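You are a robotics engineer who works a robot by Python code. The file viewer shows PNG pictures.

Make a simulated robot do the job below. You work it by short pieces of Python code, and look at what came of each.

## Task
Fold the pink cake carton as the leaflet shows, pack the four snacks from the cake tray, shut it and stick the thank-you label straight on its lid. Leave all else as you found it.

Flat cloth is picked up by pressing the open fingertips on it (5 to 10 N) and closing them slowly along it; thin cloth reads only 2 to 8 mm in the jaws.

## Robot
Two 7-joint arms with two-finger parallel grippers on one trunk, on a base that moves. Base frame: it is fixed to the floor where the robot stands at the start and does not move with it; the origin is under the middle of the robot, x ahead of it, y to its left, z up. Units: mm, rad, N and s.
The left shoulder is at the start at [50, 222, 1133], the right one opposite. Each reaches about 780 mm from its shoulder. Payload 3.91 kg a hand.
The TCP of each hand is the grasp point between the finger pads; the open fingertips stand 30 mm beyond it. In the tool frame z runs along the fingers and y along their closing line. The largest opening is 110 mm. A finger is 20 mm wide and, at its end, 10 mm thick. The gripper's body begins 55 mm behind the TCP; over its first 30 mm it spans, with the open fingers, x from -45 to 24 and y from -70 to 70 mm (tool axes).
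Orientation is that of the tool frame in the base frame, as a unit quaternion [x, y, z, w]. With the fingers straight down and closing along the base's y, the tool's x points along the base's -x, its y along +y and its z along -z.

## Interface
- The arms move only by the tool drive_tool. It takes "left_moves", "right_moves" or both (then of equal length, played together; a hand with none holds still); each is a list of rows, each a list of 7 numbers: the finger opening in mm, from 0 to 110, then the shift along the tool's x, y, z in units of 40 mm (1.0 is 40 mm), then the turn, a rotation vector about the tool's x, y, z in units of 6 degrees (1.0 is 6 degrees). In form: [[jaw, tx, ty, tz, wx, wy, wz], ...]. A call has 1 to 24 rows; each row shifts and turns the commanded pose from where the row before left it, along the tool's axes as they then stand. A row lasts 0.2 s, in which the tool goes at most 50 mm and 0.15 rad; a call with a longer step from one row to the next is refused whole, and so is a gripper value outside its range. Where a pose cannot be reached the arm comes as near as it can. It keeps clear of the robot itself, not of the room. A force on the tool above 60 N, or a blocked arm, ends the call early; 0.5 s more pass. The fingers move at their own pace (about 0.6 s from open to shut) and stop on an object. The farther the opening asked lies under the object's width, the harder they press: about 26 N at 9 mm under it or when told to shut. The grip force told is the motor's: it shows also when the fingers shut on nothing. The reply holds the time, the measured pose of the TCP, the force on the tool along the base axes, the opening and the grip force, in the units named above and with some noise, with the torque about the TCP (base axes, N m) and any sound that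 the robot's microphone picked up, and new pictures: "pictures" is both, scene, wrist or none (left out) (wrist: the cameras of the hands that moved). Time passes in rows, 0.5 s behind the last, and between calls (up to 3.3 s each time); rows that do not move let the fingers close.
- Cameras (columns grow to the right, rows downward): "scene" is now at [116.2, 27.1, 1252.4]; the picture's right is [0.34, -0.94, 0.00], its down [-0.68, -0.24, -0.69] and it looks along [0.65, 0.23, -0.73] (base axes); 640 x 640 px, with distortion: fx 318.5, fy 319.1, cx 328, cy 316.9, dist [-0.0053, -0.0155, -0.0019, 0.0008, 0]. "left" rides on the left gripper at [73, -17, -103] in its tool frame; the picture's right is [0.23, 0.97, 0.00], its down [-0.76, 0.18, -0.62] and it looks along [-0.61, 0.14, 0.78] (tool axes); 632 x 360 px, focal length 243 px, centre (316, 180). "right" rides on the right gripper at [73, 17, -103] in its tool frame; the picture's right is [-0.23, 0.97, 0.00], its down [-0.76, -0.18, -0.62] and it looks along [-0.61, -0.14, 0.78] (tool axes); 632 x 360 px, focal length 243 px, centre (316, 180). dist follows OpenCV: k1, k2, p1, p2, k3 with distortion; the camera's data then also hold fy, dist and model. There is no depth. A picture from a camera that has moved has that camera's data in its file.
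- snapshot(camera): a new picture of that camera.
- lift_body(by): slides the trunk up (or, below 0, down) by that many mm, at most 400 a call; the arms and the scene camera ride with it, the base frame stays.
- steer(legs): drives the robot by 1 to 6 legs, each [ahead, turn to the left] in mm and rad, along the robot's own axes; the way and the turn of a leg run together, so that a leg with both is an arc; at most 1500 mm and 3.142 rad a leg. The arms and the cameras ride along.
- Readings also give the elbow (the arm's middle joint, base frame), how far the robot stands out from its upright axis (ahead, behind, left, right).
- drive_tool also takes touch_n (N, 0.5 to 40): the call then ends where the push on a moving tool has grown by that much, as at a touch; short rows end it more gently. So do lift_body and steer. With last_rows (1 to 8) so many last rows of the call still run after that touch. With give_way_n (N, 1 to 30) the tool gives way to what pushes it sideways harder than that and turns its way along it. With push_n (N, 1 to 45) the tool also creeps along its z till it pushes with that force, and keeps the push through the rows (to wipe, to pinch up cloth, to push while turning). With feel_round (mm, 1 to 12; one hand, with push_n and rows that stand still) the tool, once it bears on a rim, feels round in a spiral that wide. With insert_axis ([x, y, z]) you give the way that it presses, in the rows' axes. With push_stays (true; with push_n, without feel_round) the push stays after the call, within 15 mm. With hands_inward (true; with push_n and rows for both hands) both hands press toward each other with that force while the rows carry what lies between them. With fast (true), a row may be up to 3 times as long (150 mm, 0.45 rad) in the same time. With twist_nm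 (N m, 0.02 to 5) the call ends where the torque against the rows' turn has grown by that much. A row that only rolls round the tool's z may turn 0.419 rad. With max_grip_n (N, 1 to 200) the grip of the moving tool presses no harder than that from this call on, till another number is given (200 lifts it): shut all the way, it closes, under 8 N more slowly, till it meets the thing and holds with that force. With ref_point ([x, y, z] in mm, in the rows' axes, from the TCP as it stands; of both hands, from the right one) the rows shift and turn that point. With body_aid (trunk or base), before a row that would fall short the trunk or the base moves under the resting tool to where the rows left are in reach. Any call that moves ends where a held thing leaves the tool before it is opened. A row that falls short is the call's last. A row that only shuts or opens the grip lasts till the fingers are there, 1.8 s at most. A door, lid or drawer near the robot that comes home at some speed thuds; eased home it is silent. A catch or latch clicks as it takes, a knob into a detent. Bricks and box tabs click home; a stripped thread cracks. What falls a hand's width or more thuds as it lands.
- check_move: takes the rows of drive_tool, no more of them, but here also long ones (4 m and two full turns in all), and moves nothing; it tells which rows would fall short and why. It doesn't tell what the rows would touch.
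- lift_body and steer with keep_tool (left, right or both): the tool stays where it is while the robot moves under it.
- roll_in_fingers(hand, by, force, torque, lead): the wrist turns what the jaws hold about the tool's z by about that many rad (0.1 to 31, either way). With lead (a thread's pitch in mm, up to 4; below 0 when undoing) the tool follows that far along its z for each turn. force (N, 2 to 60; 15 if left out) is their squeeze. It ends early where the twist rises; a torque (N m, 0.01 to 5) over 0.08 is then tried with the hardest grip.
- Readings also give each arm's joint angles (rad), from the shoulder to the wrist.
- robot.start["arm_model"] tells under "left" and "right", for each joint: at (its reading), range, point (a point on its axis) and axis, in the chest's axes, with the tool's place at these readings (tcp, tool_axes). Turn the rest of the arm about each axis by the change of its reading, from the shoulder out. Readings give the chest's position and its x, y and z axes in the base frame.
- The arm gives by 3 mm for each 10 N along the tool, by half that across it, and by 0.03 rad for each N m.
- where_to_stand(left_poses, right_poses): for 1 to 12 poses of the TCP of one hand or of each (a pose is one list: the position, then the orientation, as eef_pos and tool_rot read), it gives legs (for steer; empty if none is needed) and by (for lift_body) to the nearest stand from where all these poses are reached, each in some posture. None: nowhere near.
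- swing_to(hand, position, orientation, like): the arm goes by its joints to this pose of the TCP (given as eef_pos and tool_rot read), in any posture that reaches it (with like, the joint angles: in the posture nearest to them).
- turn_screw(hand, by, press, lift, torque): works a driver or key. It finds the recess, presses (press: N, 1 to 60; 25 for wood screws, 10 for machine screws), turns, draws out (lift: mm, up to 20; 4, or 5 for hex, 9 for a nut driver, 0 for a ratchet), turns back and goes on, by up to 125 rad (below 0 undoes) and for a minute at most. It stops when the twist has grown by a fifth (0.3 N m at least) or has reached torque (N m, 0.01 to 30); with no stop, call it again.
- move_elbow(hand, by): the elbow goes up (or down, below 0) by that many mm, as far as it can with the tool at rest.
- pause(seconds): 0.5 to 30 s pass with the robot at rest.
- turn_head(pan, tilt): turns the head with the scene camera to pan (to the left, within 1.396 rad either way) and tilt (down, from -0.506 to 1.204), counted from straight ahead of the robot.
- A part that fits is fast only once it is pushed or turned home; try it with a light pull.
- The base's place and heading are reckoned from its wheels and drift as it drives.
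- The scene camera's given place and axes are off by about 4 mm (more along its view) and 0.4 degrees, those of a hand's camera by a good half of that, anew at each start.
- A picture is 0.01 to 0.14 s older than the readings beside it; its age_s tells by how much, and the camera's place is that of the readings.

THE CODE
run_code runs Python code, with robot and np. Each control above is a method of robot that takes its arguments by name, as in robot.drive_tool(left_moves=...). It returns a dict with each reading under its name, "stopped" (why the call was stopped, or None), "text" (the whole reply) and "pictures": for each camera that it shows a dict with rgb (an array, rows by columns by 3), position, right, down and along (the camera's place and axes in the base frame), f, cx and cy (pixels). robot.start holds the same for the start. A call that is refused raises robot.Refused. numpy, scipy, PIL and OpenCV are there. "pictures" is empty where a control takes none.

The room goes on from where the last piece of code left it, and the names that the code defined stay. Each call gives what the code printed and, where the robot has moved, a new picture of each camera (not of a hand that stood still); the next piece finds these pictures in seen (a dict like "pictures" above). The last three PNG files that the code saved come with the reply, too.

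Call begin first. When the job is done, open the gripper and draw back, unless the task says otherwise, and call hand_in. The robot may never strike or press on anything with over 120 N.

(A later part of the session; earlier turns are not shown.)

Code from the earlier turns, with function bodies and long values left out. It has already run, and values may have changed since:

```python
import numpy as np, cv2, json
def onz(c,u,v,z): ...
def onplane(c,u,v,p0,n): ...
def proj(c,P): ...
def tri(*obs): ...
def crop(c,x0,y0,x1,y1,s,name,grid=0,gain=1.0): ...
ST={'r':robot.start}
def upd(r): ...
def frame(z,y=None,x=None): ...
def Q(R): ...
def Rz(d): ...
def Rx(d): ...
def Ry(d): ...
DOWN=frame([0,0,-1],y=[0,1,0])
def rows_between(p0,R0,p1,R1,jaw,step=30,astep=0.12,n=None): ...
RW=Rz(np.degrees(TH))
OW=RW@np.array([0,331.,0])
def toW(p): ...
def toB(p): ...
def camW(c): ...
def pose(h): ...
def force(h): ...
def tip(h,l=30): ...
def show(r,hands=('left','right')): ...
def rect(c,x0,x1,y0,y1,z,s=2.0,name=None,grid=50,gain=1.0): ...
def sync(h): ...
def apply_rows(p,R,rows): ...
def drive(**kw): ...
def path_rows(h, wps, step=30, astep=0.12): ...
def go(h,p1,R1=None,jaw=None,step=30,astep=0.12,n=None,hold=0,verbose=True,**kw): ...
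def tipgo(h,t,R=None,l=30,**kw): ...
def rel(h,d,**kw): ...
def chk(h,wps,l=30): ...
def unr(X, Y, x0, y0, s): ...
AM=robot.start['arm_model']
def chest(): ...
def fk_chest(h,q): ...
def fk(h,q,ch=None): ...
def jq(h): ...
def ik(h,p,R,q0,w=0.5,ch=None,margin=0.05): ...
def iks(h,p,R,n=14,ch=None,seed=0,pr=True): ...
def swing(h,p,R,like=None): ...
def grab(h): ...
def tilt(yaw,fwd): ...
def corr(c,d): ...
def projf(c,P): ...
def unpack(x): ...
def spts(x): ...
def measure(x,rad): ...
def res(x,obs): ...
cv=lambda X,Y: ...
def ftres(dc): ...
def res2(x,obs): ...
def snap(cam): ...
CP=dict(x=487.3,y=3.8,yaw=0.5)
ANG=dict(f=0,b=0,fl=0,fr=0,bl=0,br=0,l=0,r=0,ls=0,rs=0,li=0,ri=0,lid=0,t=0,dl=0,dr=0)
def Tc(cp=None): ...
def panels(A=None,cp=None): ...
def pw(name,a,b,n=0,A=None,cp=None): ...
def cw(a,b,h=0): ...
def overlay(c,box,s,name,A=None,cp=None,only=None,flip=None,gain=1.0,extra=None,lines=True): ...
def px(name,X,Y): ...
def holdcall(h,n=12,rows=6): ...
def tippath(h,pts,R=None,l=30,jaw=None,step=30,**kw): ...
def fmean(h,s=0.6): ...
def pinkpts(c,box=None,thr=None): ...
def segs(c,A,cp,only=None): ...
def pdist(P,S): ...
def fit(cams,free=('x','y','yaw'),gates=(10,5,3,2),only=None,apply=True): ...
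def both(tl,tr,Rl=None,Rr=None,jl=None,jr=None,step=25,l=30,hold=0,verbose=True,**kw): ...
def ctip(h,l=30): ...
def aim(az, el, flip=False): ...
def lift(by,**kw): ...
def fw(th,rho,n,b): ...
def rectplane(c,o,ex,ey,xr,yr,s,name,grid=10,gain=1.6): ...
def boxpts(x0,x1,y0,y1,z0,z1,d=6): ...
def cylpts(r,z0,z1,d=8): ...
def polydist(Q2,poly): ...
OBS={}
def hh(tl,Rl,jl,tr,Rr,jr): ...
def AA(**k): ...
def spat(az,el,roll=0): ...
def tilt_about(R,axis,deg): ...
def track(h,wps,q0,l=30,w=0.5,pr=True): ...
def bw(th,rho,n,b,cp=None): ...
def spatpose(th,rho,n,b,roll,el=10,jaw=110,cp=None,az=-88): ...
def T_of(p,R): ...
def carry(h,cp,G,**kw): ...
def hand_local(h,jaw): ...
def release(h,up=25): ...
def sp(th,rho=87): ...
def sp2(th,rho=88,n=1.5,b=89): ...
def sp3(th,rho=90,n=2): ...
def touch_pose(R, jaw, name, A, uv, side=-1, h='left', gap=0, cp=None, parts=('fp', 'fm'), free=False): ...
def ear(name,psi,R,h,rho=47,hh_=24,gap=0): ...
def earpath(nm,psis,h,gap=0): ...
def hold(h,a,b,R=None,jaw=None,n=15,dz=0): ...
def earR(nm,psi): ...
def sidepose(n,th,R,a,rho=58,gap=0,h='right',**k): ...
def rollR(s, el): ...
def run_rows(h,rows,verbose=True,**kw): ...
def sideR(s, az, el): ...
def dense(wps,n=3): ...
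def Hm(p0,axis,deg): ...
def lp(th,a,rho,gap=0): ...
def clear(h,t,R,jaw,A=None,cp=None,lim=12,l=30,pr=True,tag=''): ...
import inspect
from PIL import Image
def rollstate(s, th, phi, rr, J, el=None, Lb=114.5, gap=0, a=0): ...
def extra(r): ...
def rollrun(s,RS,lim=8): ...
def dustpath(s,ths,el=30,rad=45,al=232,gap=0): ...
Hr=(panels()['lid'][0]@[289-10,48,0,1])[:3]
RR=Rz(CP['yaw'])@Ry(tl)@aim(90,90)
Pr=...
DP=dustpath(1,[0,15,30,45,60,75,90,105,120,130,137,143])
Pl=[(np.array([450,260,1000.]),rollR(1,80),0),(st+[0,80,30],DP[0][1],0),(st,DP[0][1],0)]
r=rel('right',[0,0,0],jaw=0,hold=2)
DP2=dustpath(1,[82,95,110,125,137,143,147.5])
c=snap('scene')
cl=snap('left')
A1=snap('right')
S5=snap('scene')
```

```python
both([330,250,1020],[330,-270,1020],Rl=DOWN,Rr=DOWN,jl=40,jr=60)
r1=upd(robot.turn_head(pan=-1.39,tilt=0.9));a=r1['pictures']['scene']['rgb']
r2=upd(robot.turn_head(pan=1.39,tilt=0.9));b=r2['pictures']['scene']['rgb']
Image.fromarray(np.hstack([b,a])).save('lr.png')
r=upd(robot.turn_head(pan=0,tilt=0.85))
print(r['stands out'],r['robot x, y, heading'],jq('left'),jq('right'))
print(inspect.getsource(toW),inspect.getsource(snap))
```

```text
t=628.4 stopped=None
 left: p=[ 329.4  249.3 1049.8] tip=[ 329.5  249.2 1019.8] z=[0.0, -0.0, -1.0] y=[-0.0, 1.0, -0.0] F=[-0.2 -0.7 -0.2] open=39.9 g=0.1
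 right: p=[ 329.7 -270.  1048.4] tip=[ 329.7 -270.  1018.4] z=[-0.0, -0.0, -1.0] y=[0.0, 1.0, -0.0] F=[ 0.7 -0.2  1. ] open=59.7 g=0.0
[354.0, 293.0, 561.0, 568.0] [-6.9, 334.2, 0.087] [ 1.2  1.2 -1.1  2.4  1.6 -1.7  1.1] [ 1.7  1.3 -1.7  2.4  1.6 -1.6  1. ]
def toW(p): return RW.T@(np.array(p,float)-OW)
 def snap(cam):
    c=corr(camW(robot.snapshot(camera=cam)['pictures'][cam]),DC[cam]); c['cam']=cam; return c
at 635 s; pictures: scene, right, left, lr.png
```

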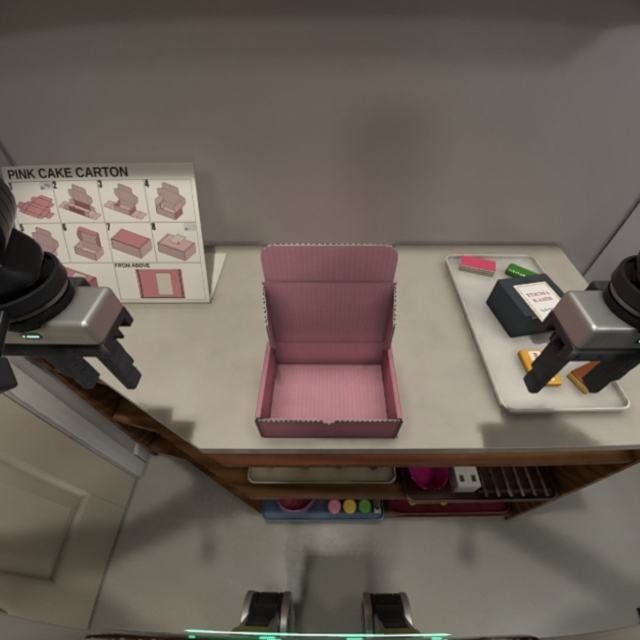

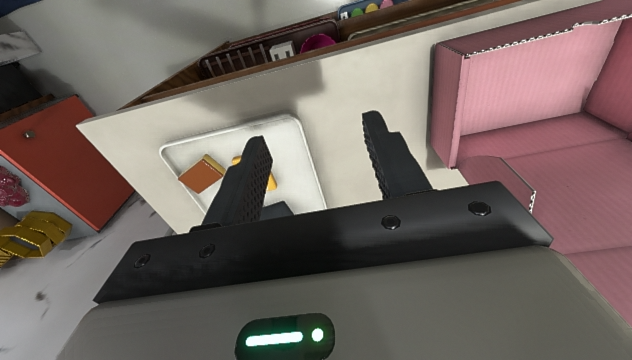

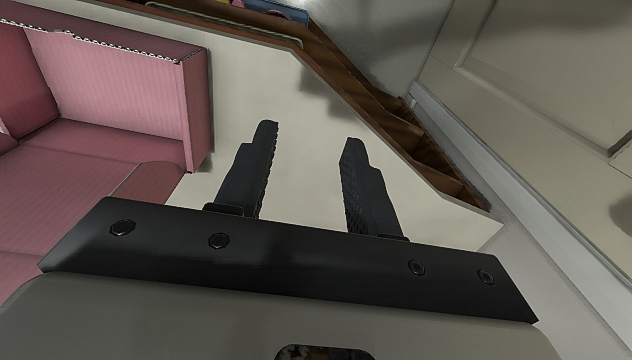

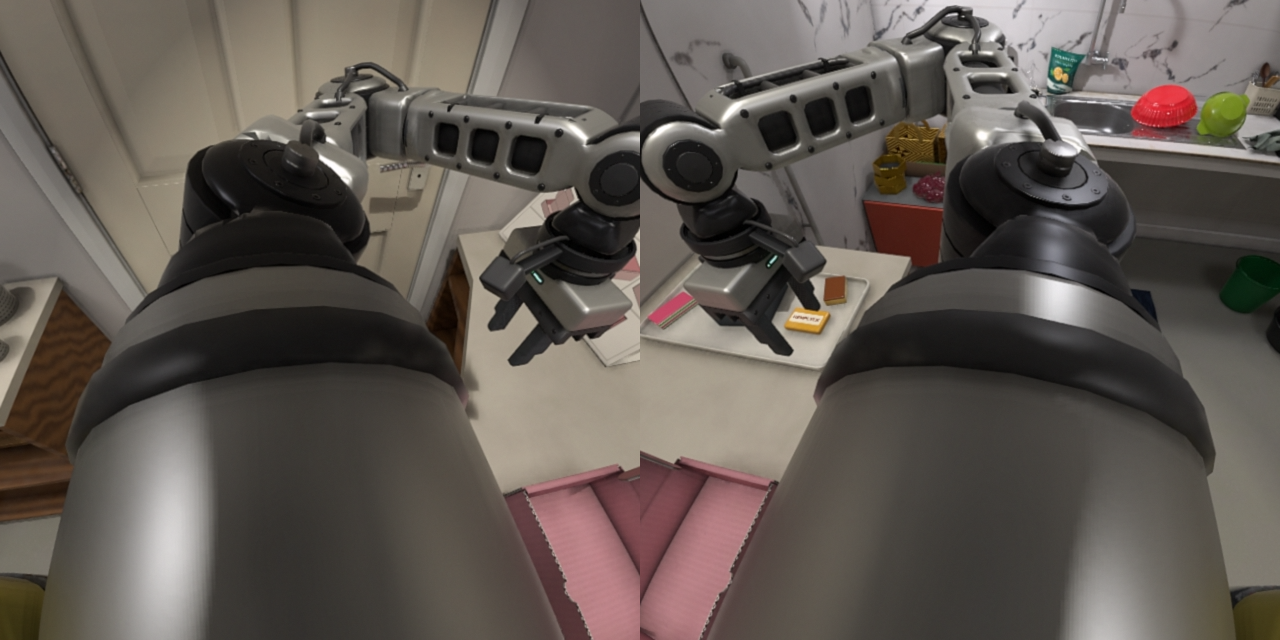

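```python
for h in ('left','right'):
    r=upd(robot.move_elbow(hand=h,by=-150))
print(r['stands out'],jq('left'),jq('right'))
r=upd(robot.steer(legs=[[-150,0],[0,-0.75]]));print(r['robot x, y, heading'],r['stopped'],extra(r))
r1=upd(robot.turn_head(pan=-1.39,tilt=0.45));Image.fromarray(r1['pictures']['scene']['rgb']).resize((960,960)).save('lr.png')
```

```text
[355.0, 293.0, 546.0, 555.0] [ 0.8  1.1 -0.6  2.4  1.5 -2.   1.1] [ 0.6  1.1 -0.5  2.4  1.5 -2.   1. ]
[-159.0, 317.1, -0.687] None []
at 644 s; pictures: scene, right, left, lr.png
```

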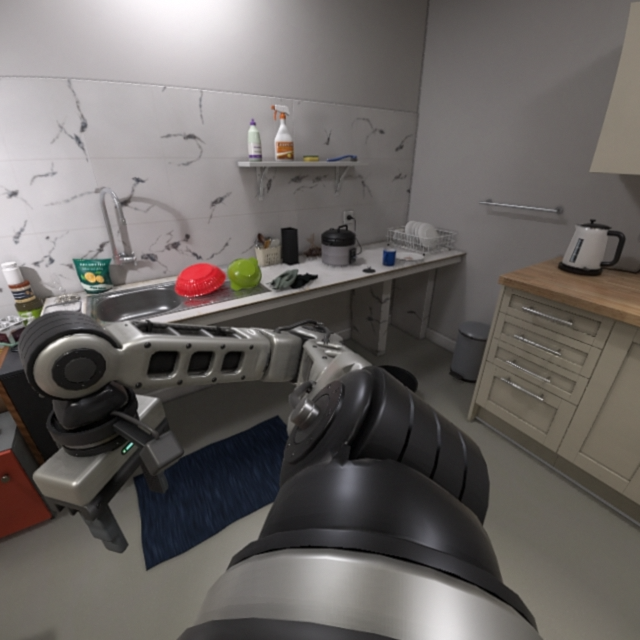

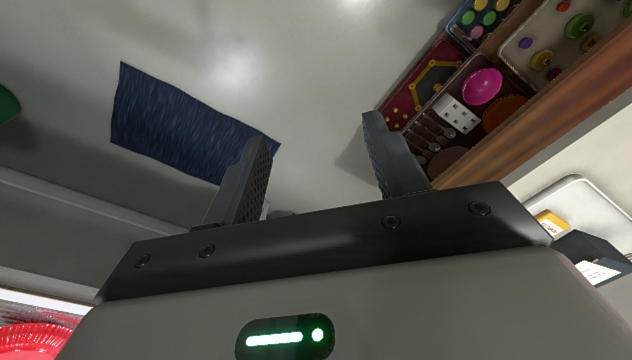

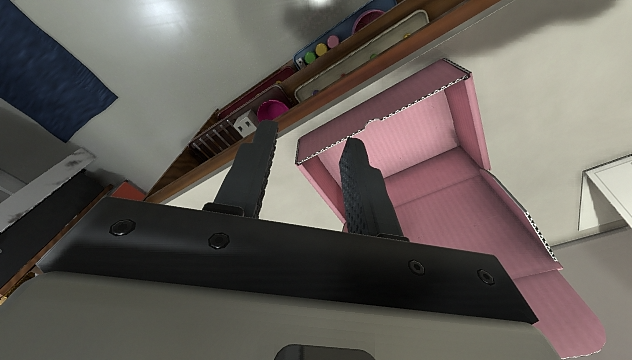

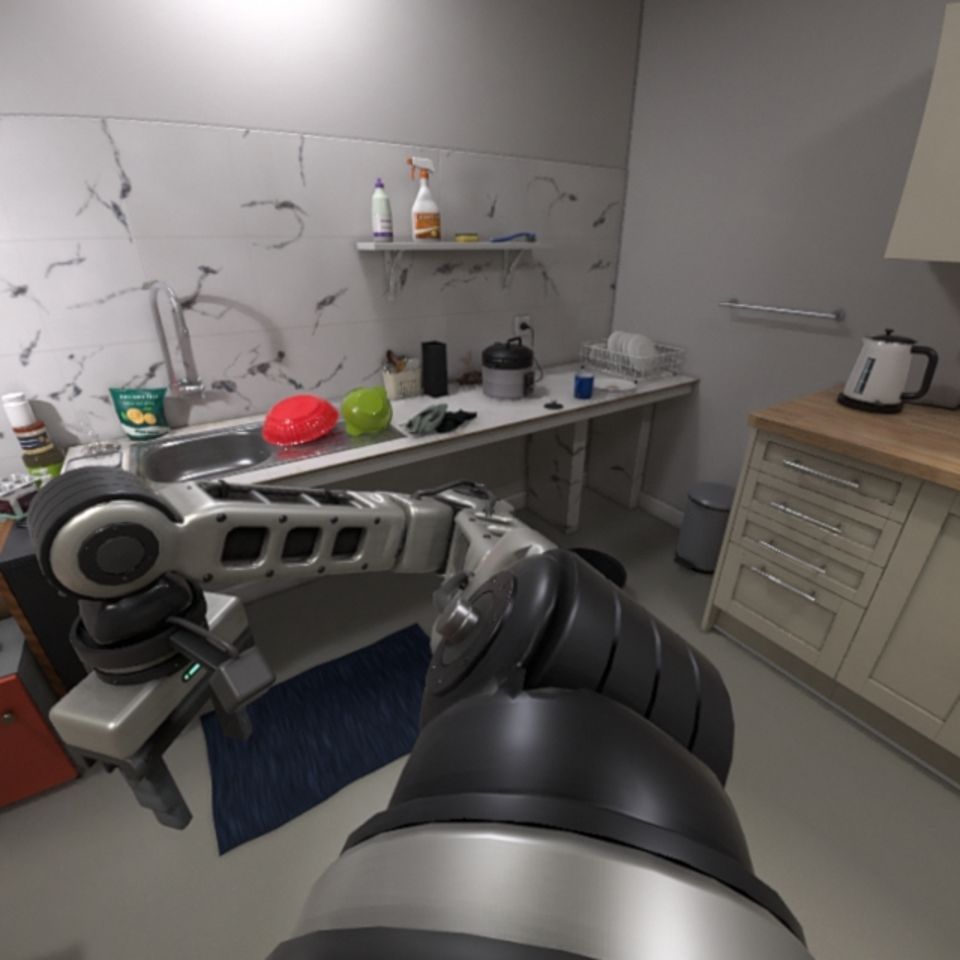

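```python
upd(robot.turn_head(pan=0,tilt=0.85))
r=upd(robot.move_elbow(hand='left',by=150))
def basew(r=None):
    r=r or ST['r'];x,y,hd=r['robot x, y, heading'];p=toW([x,y,0]);return p[0],p[1],hd-0.085
print(basew(),r['left_elbow'])
x,y,hd=basew()
r=upd(robot.steer(legs=[[0,-1.5708-hd],[y+200,0]]));print(basew(),r['stopped'],extra(r))
x,y,hd=basew()
r=upd(robot.steer(legs=[[0,-hd]]));print(basew(),r['stopped'],extra(r))
x,y,hd=basew()
if abs(hd)>0.012: r=upd(robot.steer(legs=[[0,-hd]]));print(basew())
x,y,hd=basew()
r=upd(robot.steer(legs=[[10-x,0]]));print(basew(),r['stopped'],extra(r))
sync('left');sync('right')
c=snap('scene');overlay(c,(0,200,640,640),2,'o.png')
```

```text
(np.float64(-131.50490302921804), np.float64(-1.5461026497395325), -0.772) [280.1, 603.3, 1264.8]
(np.float64(-130.41713918126064), np.float64(-193.73230603023998), -1.56) None []
(np.float64(-128.07002781639858), np.float64(-190.9214221406182), 0.025999999999999995) None []
(np.float64(-128.78046686065576), np.float64(-193.36994748547272), 0.002999999999999989)
(np.float64(8.514466996220497), np.float64(-195.7345060565324), 0.0) None []
at 658 s; pictures: scene, right, left, o.png
```

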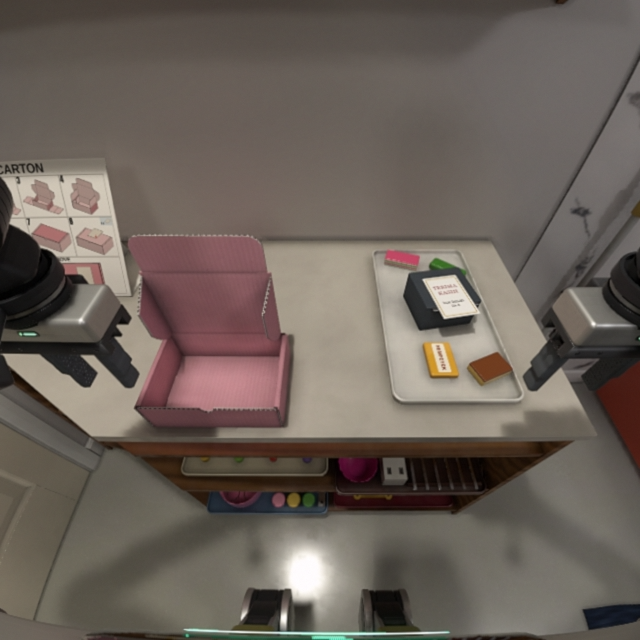

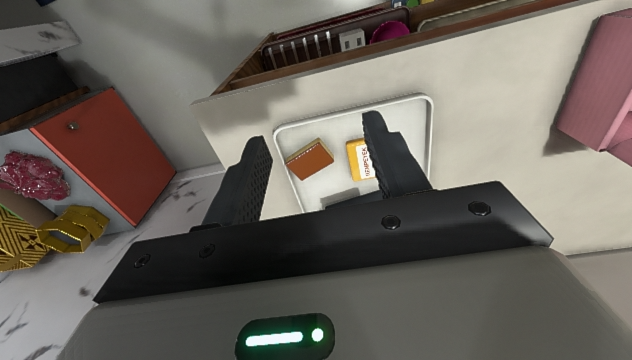

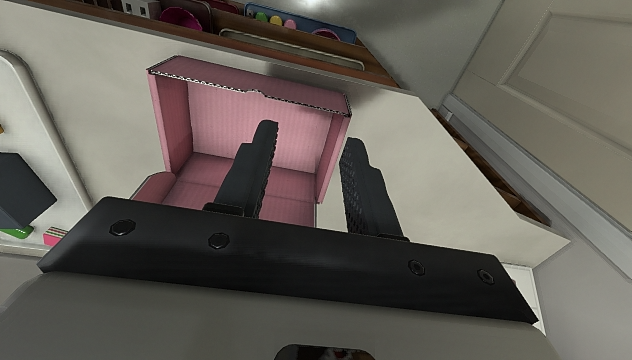

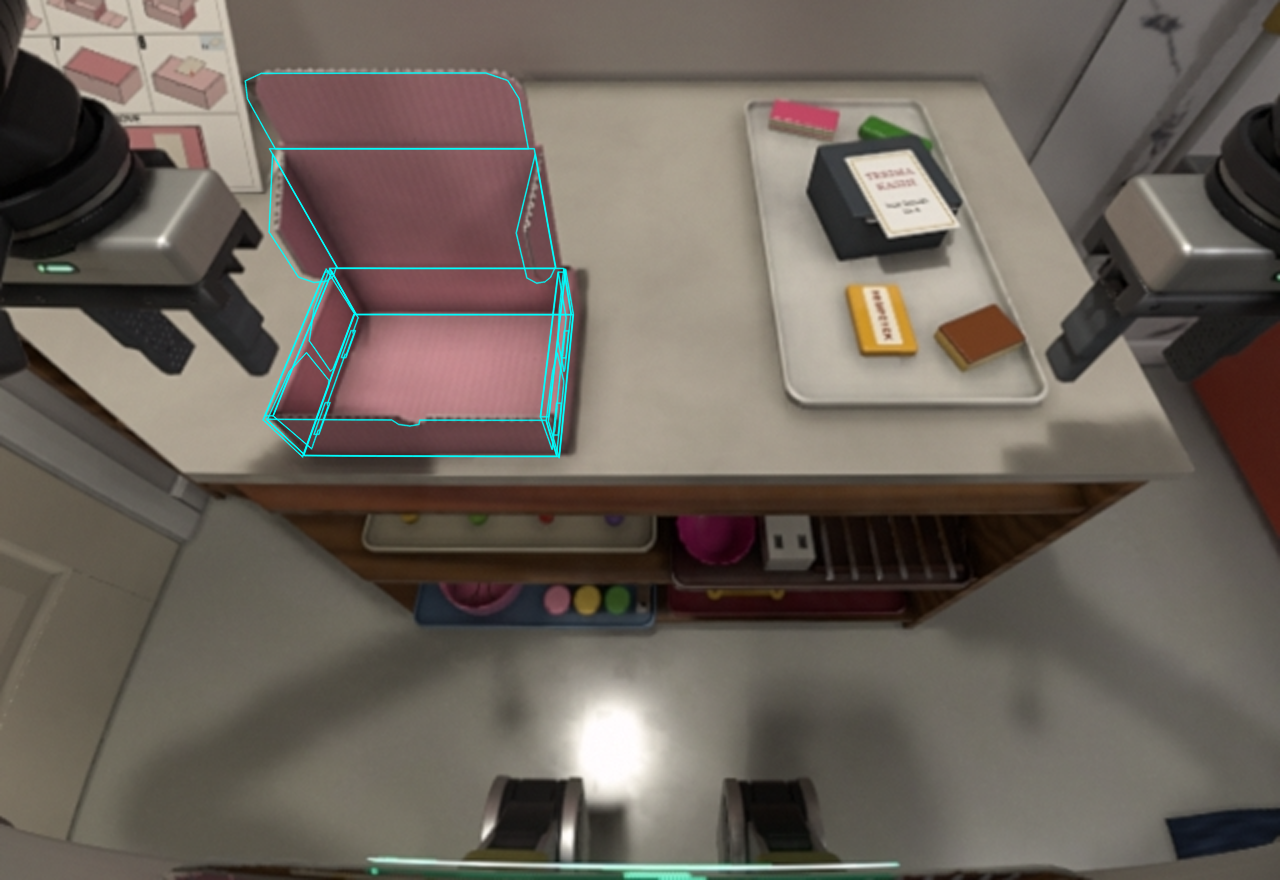

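```python
r=upd(robot.steer(legs=[[70,0]],touch_n=10));print(basew(),r['stopped'],extra(r))
sync('left');sync('right')
S6=c=snap('scene')
CP.update(y=-5);old=dict(CP)
fit([c],free=('x','y','yaw'),gates=(6,4,3,2));overlay(c,(90,230,340,490),3.5,'o.png')
rect(S6,300,900,-720,-260,803,2,'r1.png')
print(toW(r['chest position']))
```

```text
(np.float64(32.66151943166733), np.float64(-192.67348356726822), -0.0030000000000000027) stopped in leg 1: the robot was blocked (the scanner: something stands in the base's way); the commanded pose is now the measured one ['stops so far: 1', "stopped in leg 1: the robot was blocked (the scanner: something stands in the base's way); the commanded pose is now the measured one"]
{'x': 423.8, 'y': -7.8, 'yaw': 0.2} n [583] of [1450] med 0.56
[  35.5 -194.3 1222.5]
at 661 s; pictures: scene, right, left, o.png, r1.png
```

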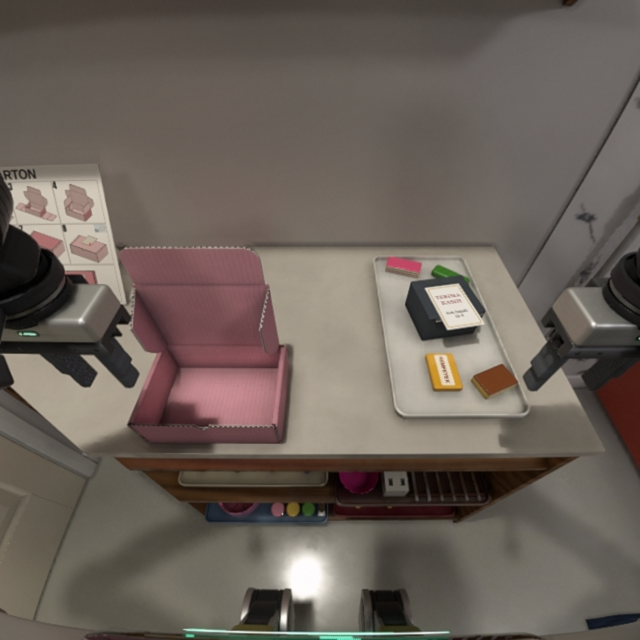

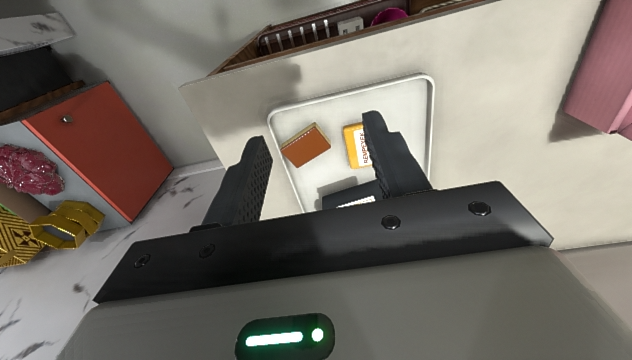

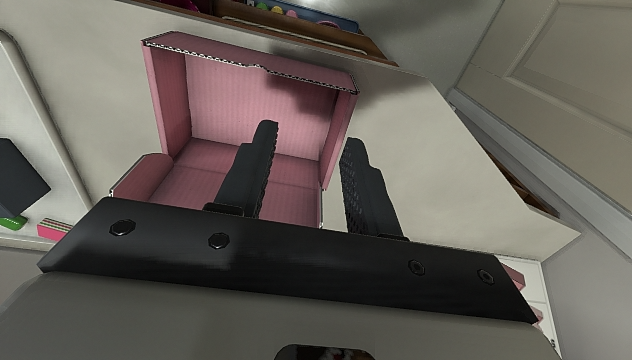

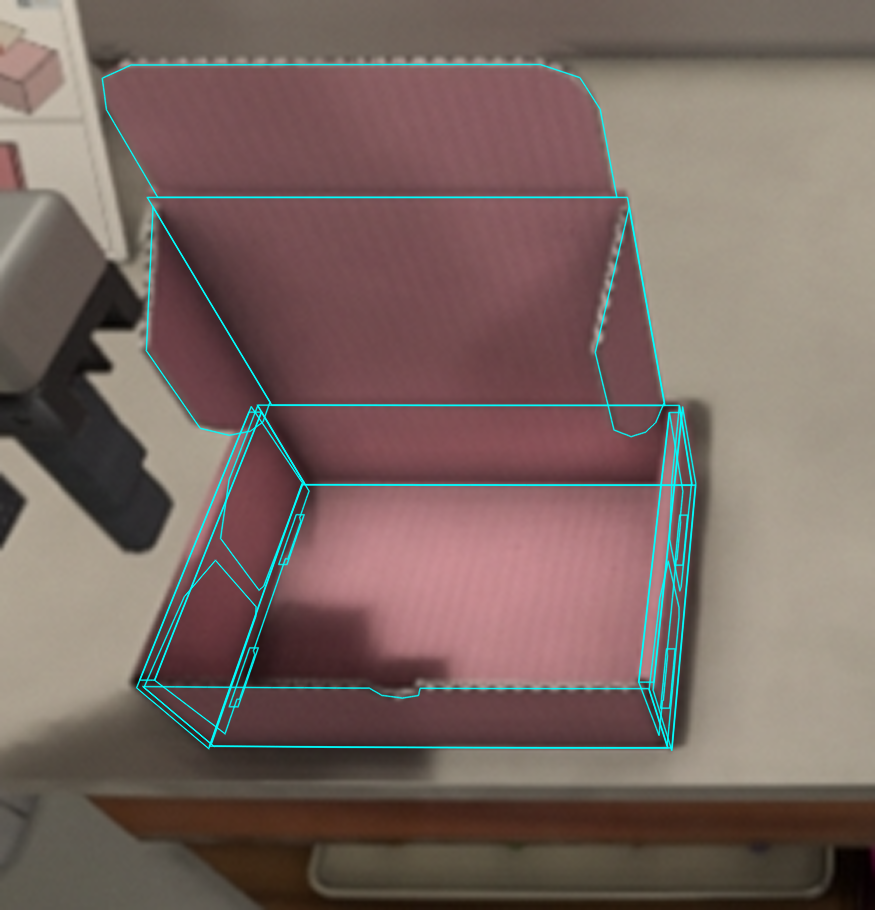

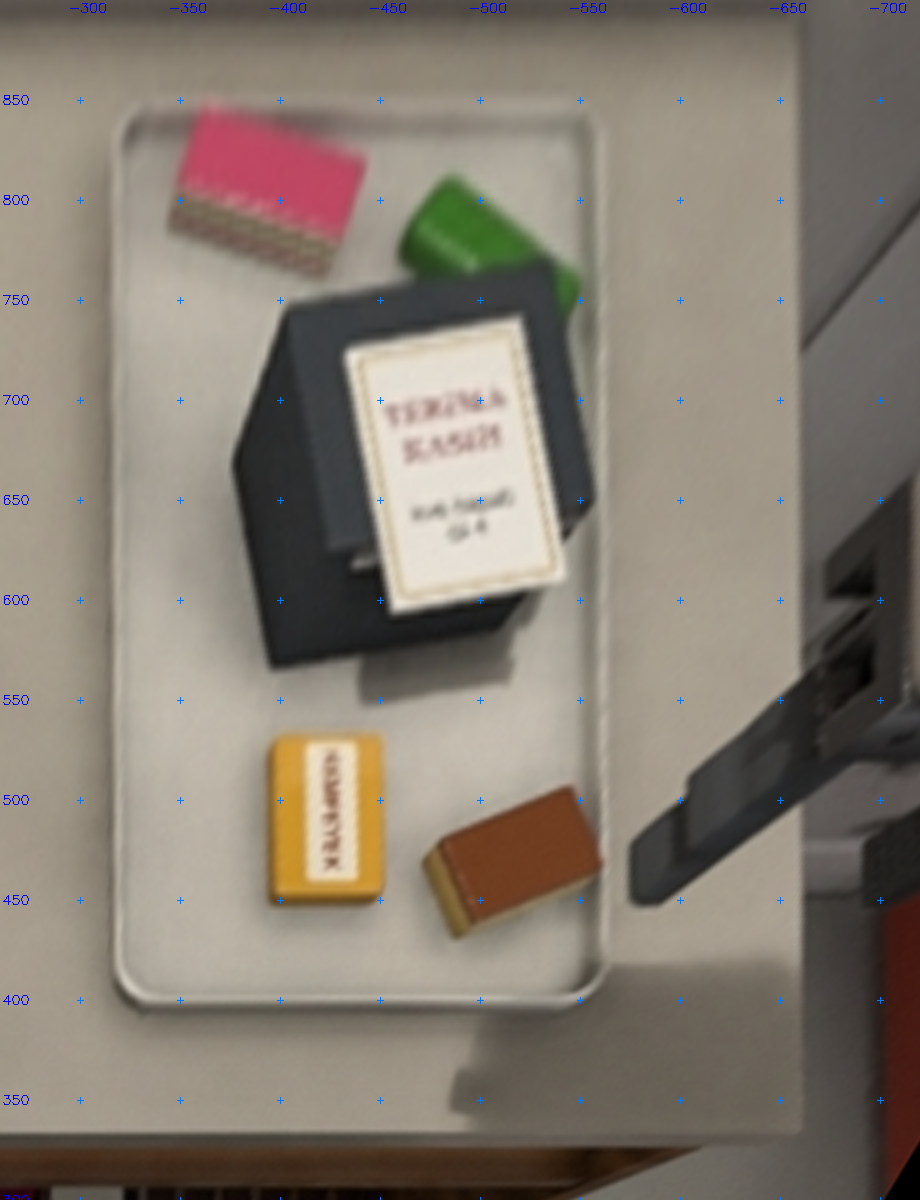

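```python
OW=OW+RW@np.array([1.0,-6.3,0]);CP.update(x=422.8,y=-1.5);sync('left');sync('right')
print(basew(),tip('left'),tip('right'))
tipgo('right',np.array([320,-540,1020.]),Rz(-30)@DOWN,verbose=False)
tipgo('left',np.array([300,90,1020.]),DOWN,verbose=False)
S7=snap('scene')
x,y,hd=basew()
r=upd(robot.steer(legs=[[-25-x,0],[0,1.2]]));print(basew(),r['stopped'],extra(r))
sync('left');sync('right')
r=upd(robot.turn_head(pan=-1.1,tilt=0.8))
c=snap('scene');overlay(c,(0,100,640,640),1.7,'o.png');print(tip('left'),tip('right'),r['stands out'])
```

```text
(np.float64(31.661519431667333), np.float64(-186.37348356726824), -0.0030000000000000027) [ 342.5   62.  1019.3] [ 341.5 -458.7 1019.1]
(np.float64(-19.25221792285748), np.float64(-185.54804514166352), 1.186) None ['stops so far: 1']
[-177.4  162.  1021.3] [ 411.6  -53.8 1020. ] [335.0, 293.0, 577.0, 585.0]
at 670 s; pictures: scene, right, left, o.png
```

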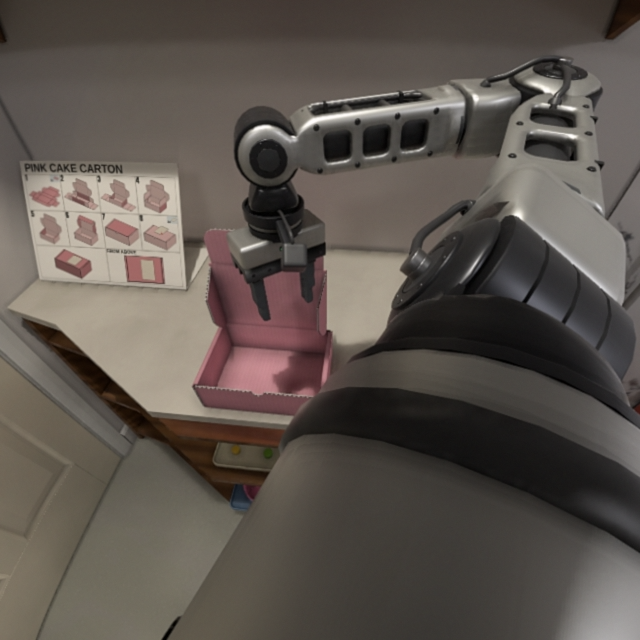

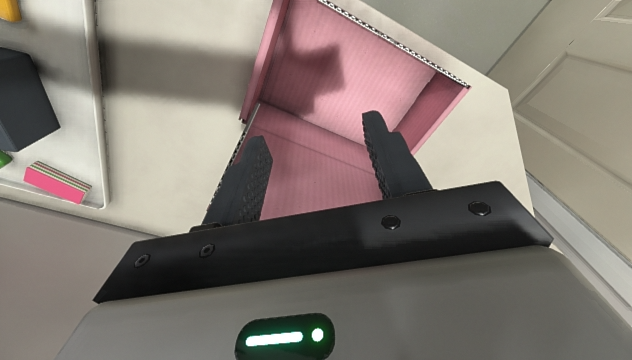

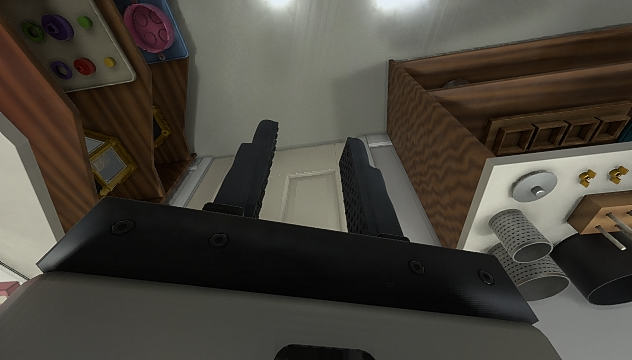

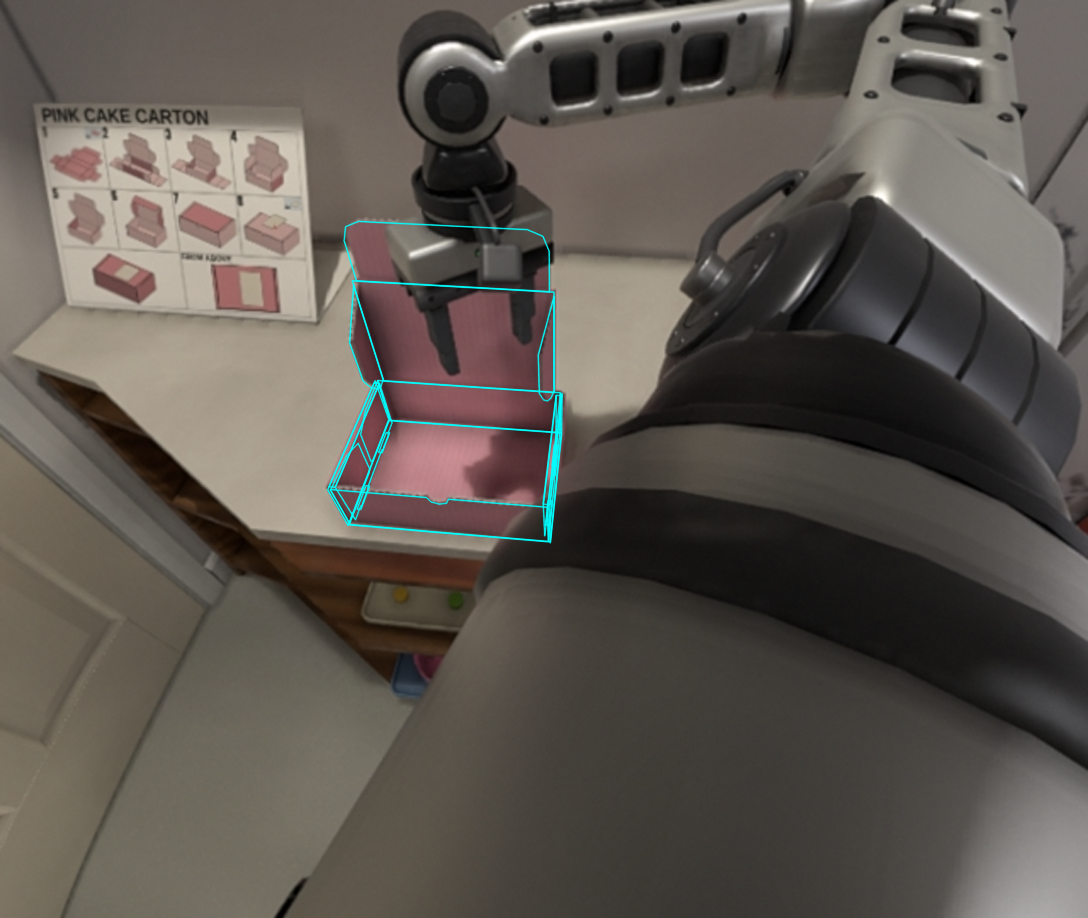

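```python
OBS['disp']=([535,-506,800],[688,-368,876]);OBS['tray']=([390,-560,800],[850,-305,816])
print(jq('right'),toW(ST['r']['right_elbow']))
R0=Rz(20)@DOWN
chk('right',[(np.array([420,-180,1020.]),R0),(np.array([520,-280,980.]),DOWN),(np.array([680,-390,930.]),aim(-25,70))])
tippath('right',[(np.array([420,-180,1020.]),R0),(np.array([520,-280,980.]),DOWN)],jaw=100)
print(jq('right'),toW(ST['r']['right_elbow']))
lift(-120,keep_tool='both')
print(jq('right'),toW(ST['r']['right_elbow']))
chk('right',[(np.array([680,-390,930.]),aim(-25,70)),(np.array([792,-382,900.]),aim(-19,72)),(np.array([792,-382,812.]),aim(-19,72))])
chk('right',[(np.array([680,-390,930.]),aim(-25,70)),(np.array([752,-490,900.]),aim(-37,76)),(np.array([752,-490,812.]),aim(-37,76))])
```

```text
[ 0.5  1.7 -0.5  2.3  1.7 -1.5  1.2] [ 476.1 -335.9 1256. ]
every row is in reach
t=672.2 stopped=None
 right: p=[ 520.8 -277.6 1009.9] tip=[ 520.8 -277.6  979.9] z=[0.0, 0.0, -1.0] y=[-0.01, 1.0, 0.0] F=[-0.1  0.2 -0.2] open=99.6 g=0.1
  >> stops so far: 1
[ 0.8  2.4 -1.5  2.1  1.9 -0.9  0.8] [ 349.4 -446.  1369.3]
t=674.6 stopped=None
 left: p=[-179.3  162.5 1051.3] tip=[-179.2  162.5 1021.3] z=[0.0, 0.0, -1.0] y=[-0.93, 0.37, -0.0] F=[-1.1 -1.   0.6] open=39.9 g=0.2
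 right: p=[ 519.8 -277.8 1010.5] tip=[ 519.8 -277.8  980.5] z=[0.0, -0.0, -1.0] y=[-0.01, 1.0, -0.0] F=[ 0.4 -0.2  0.2] open=99.6 g=0.0
  >> stops so far: 1
[ -21.2 -189.  1103.8] [-344.0, 138.0]
[ 0.9  2.6 -1.1  2.1  2.1 -1.3  0.7] [ 300.  -457.6 1260.4]
every row is in reach
every row is in reach
at 675 s; pictures: scene, right
```

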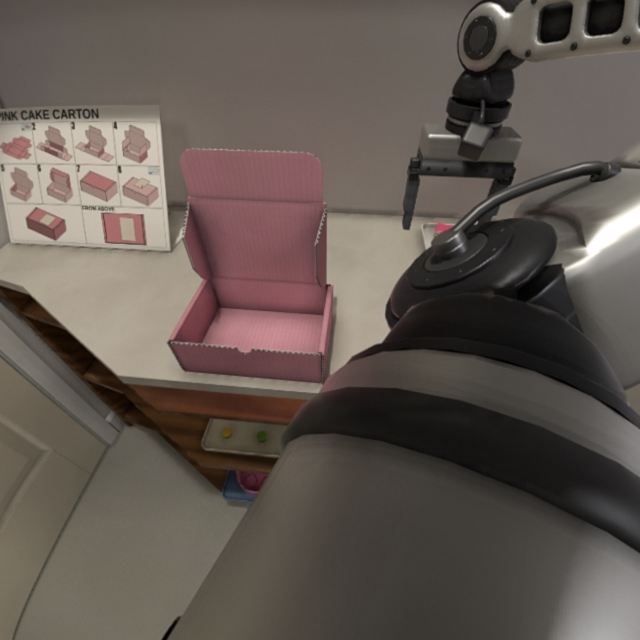

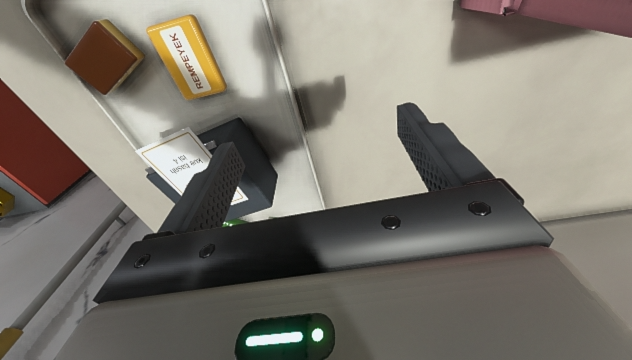

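```python
A2=snap('right')
tipgo('right',np.array([690,-370,935.]),aim(-25,66),jaw=108)
print(jq('right'),toW(ST['r']['right_elbow']))
A3=snap('right')
tipgo('right',np.array([720,-470,935.]),aim(-30,72),jaw=108)
print(jq('right'),toW(ST['r']['right_elbow']))
A4=snap('right')
rect(A3,660,870,-580,-290,828,3.5,'r1.png',grid=20);rect(A4,660,870,-580,-290,828,3.5,'r2.png',grid=20)
crop(A3,100,0,532,240,2.5,'c.png')
```

```text
t=676.4 stopped=None
 right: p=[ 679.5 -365.2  962.2] tip=[ 690.6 -370.5  934.8] z=[0.37, -0.18, -0.91] y=[0.43, 0.91, -0.0] F=[-1.  -0.2 -0.4] open=108.4 g=0.0
  >> stops so far: 1
[ 1.   2.3 -1.4  1.7  1.5 -1.1  1.1] [ 357.  -460.8 1199.7]
t=677.7 stopped=None
 right: p=[ 712.6 -466.9  960.7] tip=[ 720.6 -471.6  932.2] z=[0.27, -0.16, -0.95] y=[0.5, 0.87, -0.0] F=[-1.1 -0.9  0.2] open=108.4 g=0.1
  >> stops so far: 1
[ 1.1  2.2 -1.5  1.2  1.7 -1.2  0.7] [ 372.5 -455.2 1175.4]
at 678 s; pictures: scene, right, r1.png, r2.png, c.png
```

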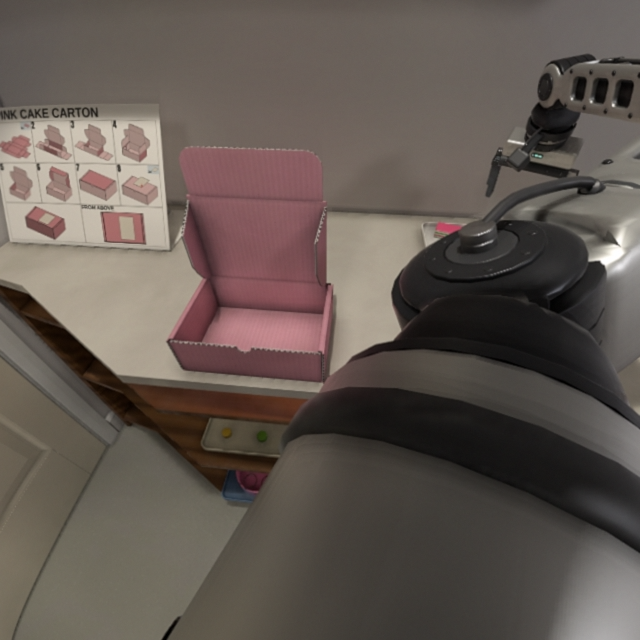

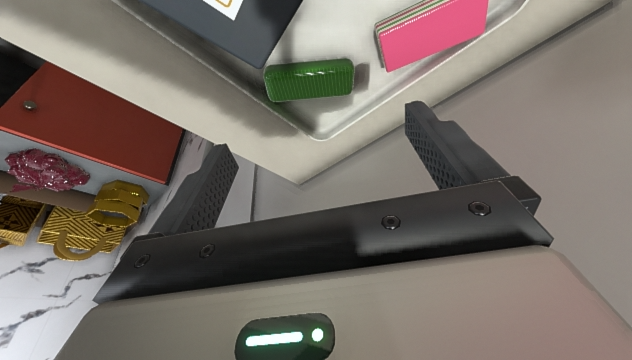

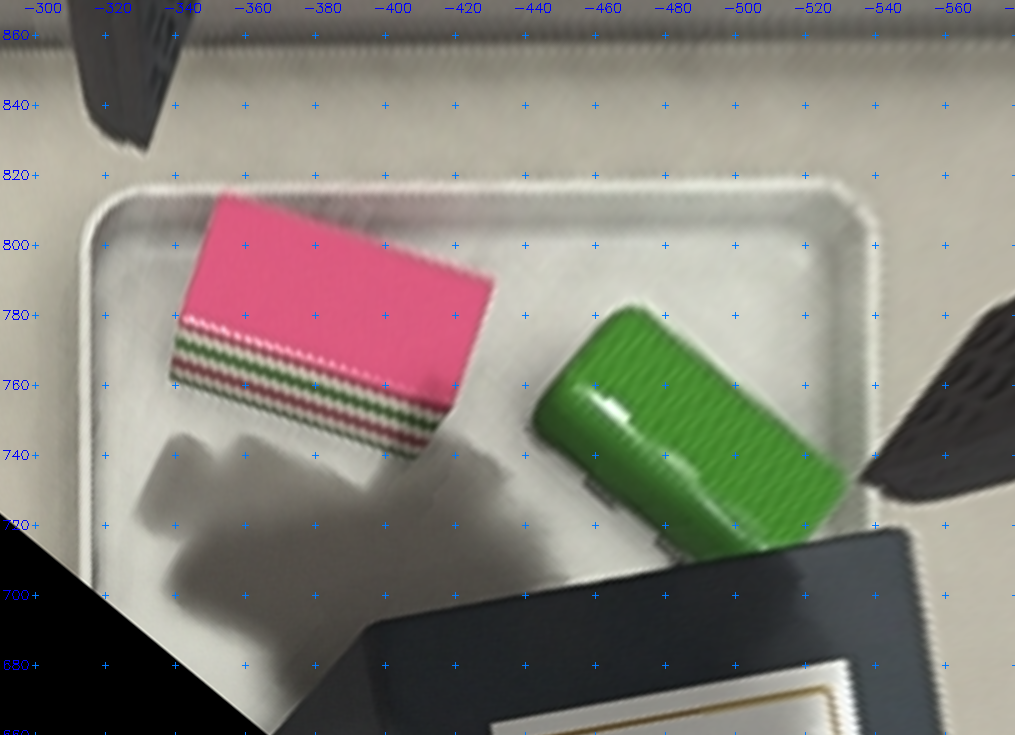

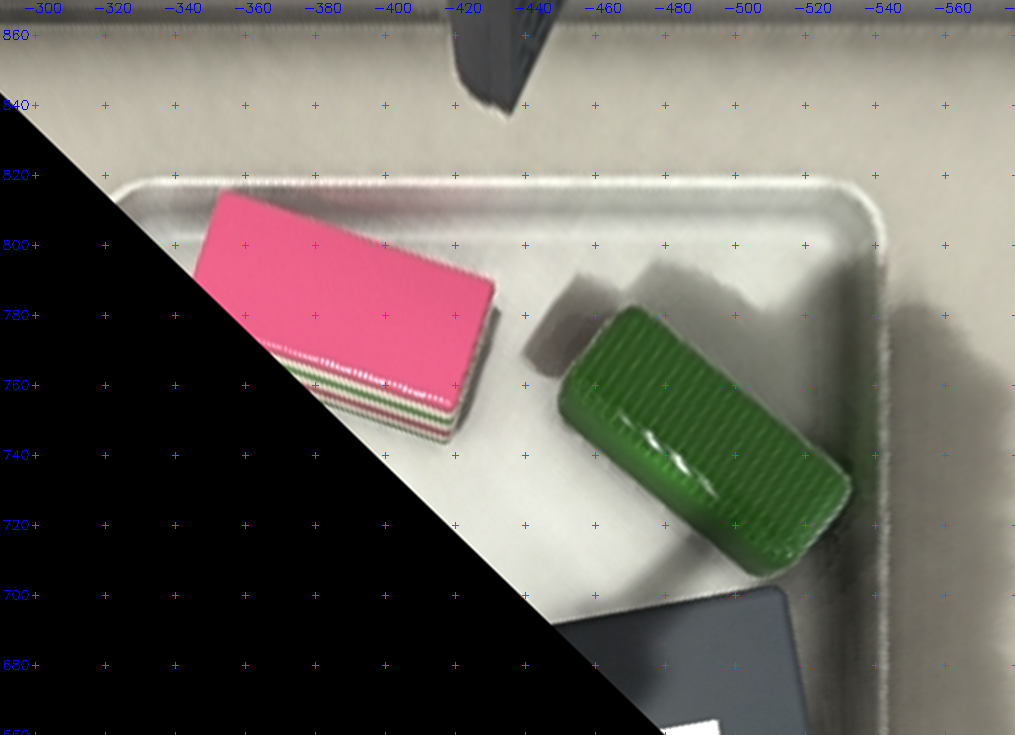

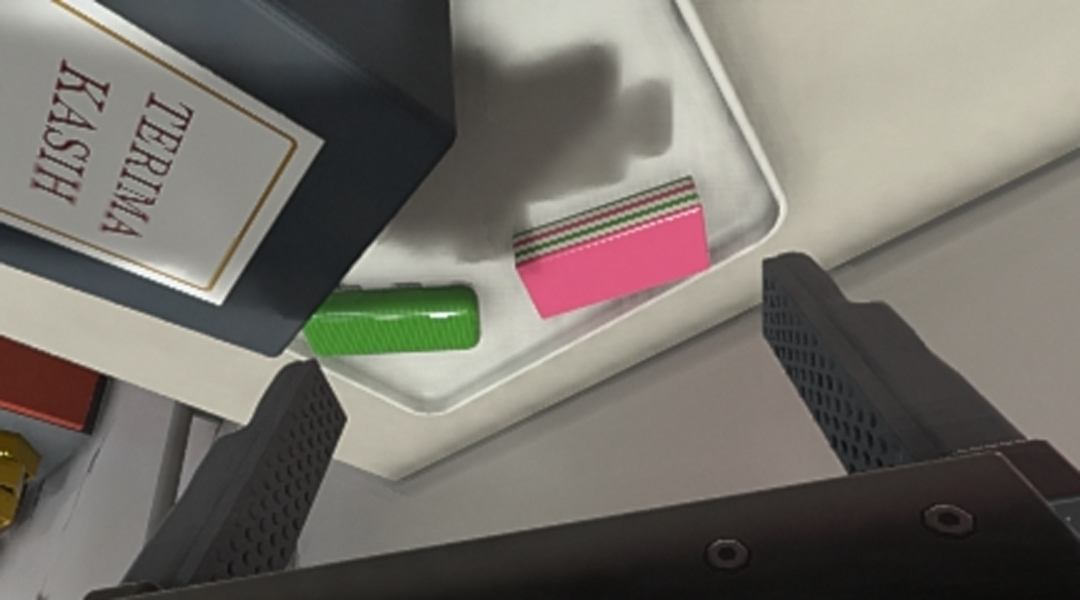

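```python
def tri2(L):
    # L: list of (cam, point on any ray)
    A=np.zeros((3,3));b=np.zeros(3)
    for c,p in L:
        o=np.array(c['position'],float);d=np.array(p,float)-o;d/=np.linalg.norm(d);M=np.eye(3)-np.outer(d,d);A+=M;b+=M@o
    return np.linalg.solve(A,b)
def rp(X,Y,x1=870,y1=-290,s=3.5,z=828): return [x1-Y/s,y1-X/s,z]
print(A3['position'],A4['position'])
print('pink top FR',tri2([(A3,rp(494,281)),(A4,rp(495,285))]))
print('pink top NR',tri2([(A3,rp(453,405)),(A4,rp(453,408))]))
print('pink top FL',tri2([(A3,rp(222,192)),(A4,rp(222,190))]))
print('pink bot NR',tri2([(A3,rp(413,462)),(A4,rp(447,444))]))
print('green far',tri2([(A3,rp(635,306)),(A4,rp(635,306))]))
print('green right',tri2([(A3,rp(848,484)),(A4,rp(851,487))]))
print('disp FR top',tri2([(A3,rp(908,528)),(A4,rp(783,586))]))
for nm,c,p,q in[('NR',A3,rp(413,462),(754,-419)),('NL',A3,rp(170,377),(779,-341)),('NR4',A4,rp(447,444),(754,-419))]:
    o=np.array(c['position']);d=np.array(p)-o;t=np.dot(np.array(q)-o[:2],d[:2])/np.dot(d[:2],d[:2]);print(nm,o+t*d)
rect(A2,400,600,-580,-330,825,3.5,'r1.png',grid=20)
```

```text
[ 588.5 -304.5 1025.2] [ 632.  -401.  1036.4]
pink top FR [ 789.3 -431.3  827.8]
pink top NR [ 753.6 -419.3  828.4]
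pink top FL [ 815.7 -353.5  827.7]
pink bot NR [ 754.8 -419.5  806. ]
green far [ 782.6 -471.4  828. ]
green right [ 731.9 -533.6  827. ]
disp FR top [ 685.3 -486.1  879. ]
NR [ 754.  -419.1  806.9]
NL [ 778.8 -341.8  809.2]
NR4 [ 753.9 -419.3  807.7]
at 678 s; pictures: r1.png
```

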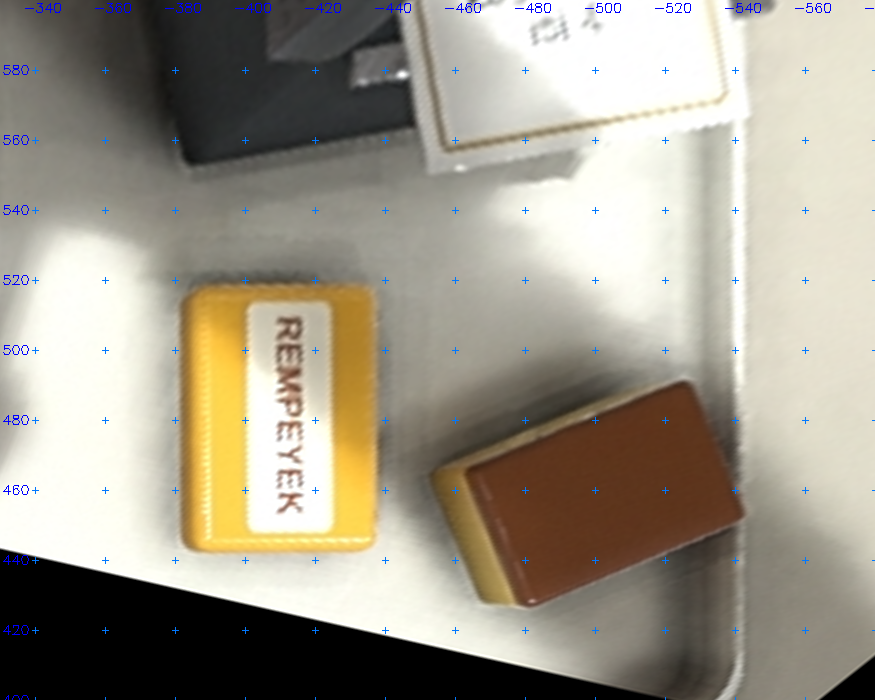

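```python
OBS['disp']=([535,-506,800],[688,-368,883])
tipgo('right',np.array([580,-260,990.]),Rz(20)@DOWN,jaw=40,verbose=False)
r=upd(robot.steer(legs=[[-100,0]]));print(basew(),r['stopped'])
sync('left');sync('right')
r=upd(robot.turn_head(pan=-0.75,tilt=0.75))
c=snap('scene');fit([c],free=('x','y','yaw'),gates=(6,4,3,2));overlay(c,(150,100,550,480),2.5,'o.png')
print(jq('right'),toW(ST['r']['right_elbow']))
Rg=Rz(CP['yaw'])@aim(90,90)
g=cw(-73.5,-35,38)
Pp=[(np.array([480,-230,950.]),Rz(50)@DOWN),(np.array([370,-170,930.]),Rg),(g+[0,0,70],Rg),(g,Rg)]
for p in Pp: clear('right',p[0],p[1],30,lim=25)
G0=np.linalg.inv(Tc())@T_of(g-30*Rg[:,2],Rg)
fin=[Tc(dict(x=423+37*k,y=-1.5+6*k,yaw=90*k))@G0 for k in(0.33,0.66,1)]
chk('right',Pp+[(T[:3,3]+30*T[:3,2],T[:3,:3]) for T in fin])
qs=track('right',Pp+[(T[:3,3]+30*T[:3,2],T[:3,:3]) for T in fin],jq('right'))
print(AM['right']['range'])
```

```text
(np.float64(-60.17690100727676), np.float64(-274.79584799663496), 1.186) None
{'x': 423.7, 'y': -2.0, 'yaw': -0.0} n [499] of [1500] med 0.27
[ 1.   2.3 -1.1  1.8  1.9 -1.6  0.4] [ 326.8 -546.6 1207.2]
 
 
 
 fp-f:14 fm-f:14
every row is in reach
[ 480. -230.  950.] [1.0, 2.02, -0.94, 2.07, 1.83, -1.54, 0.44] err 0.0 elbow [ 387.8 -503.5 1173.8]
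[ 370. -170.  930.] [1.01, 1.75, -0.86, 2.38, 1.76, -1.62, 0.28] err 0.0 elbow [ 430.8 -451.7 1133. ]
[350. -37. 908.] [1.17, 1.15, -1.0, 2.06, 1.52, -1.82, 0.48] err 0.0 elbow [ 460.5 -294.2 1057.2]
[350. -37. 838.] [1.03, 1.16, -1.08, 2.05, 1.38, -1.65, 0.45] err 0.0 elbow [ 457.8 -304.2 1039.1]
[389. -66. 838.] [1.0, 1.31, -1.08, 2.05, 1.42, -1.58, -0.2] err 0.0 elbow [ 460.4 -345.9 1059.5]
[440. -79. 838.] [1.0, 1.39, -1.08, 1.93, 1.45, -1.53, -0.9] err 0.0 elbow [ 459.1 -366.3 1071.5]
[495. -69. 838.] [1.03, 1.35, -1.08, 1.71, 1.45, -1.55, -1.62] err 0.0 elbow [ 460.3 -355.3 1067.7]
[[-1.15192, 2.96706], [-0.40143, 2.56563], [-2.56563, 2.56563], [0.03491, 2.51327], [-2.86234, 2.86234], [-2.00713, 2.00713], [-3.00197, 3.00197]]
at 683 s; pictures: scene, right, left, o.png
```

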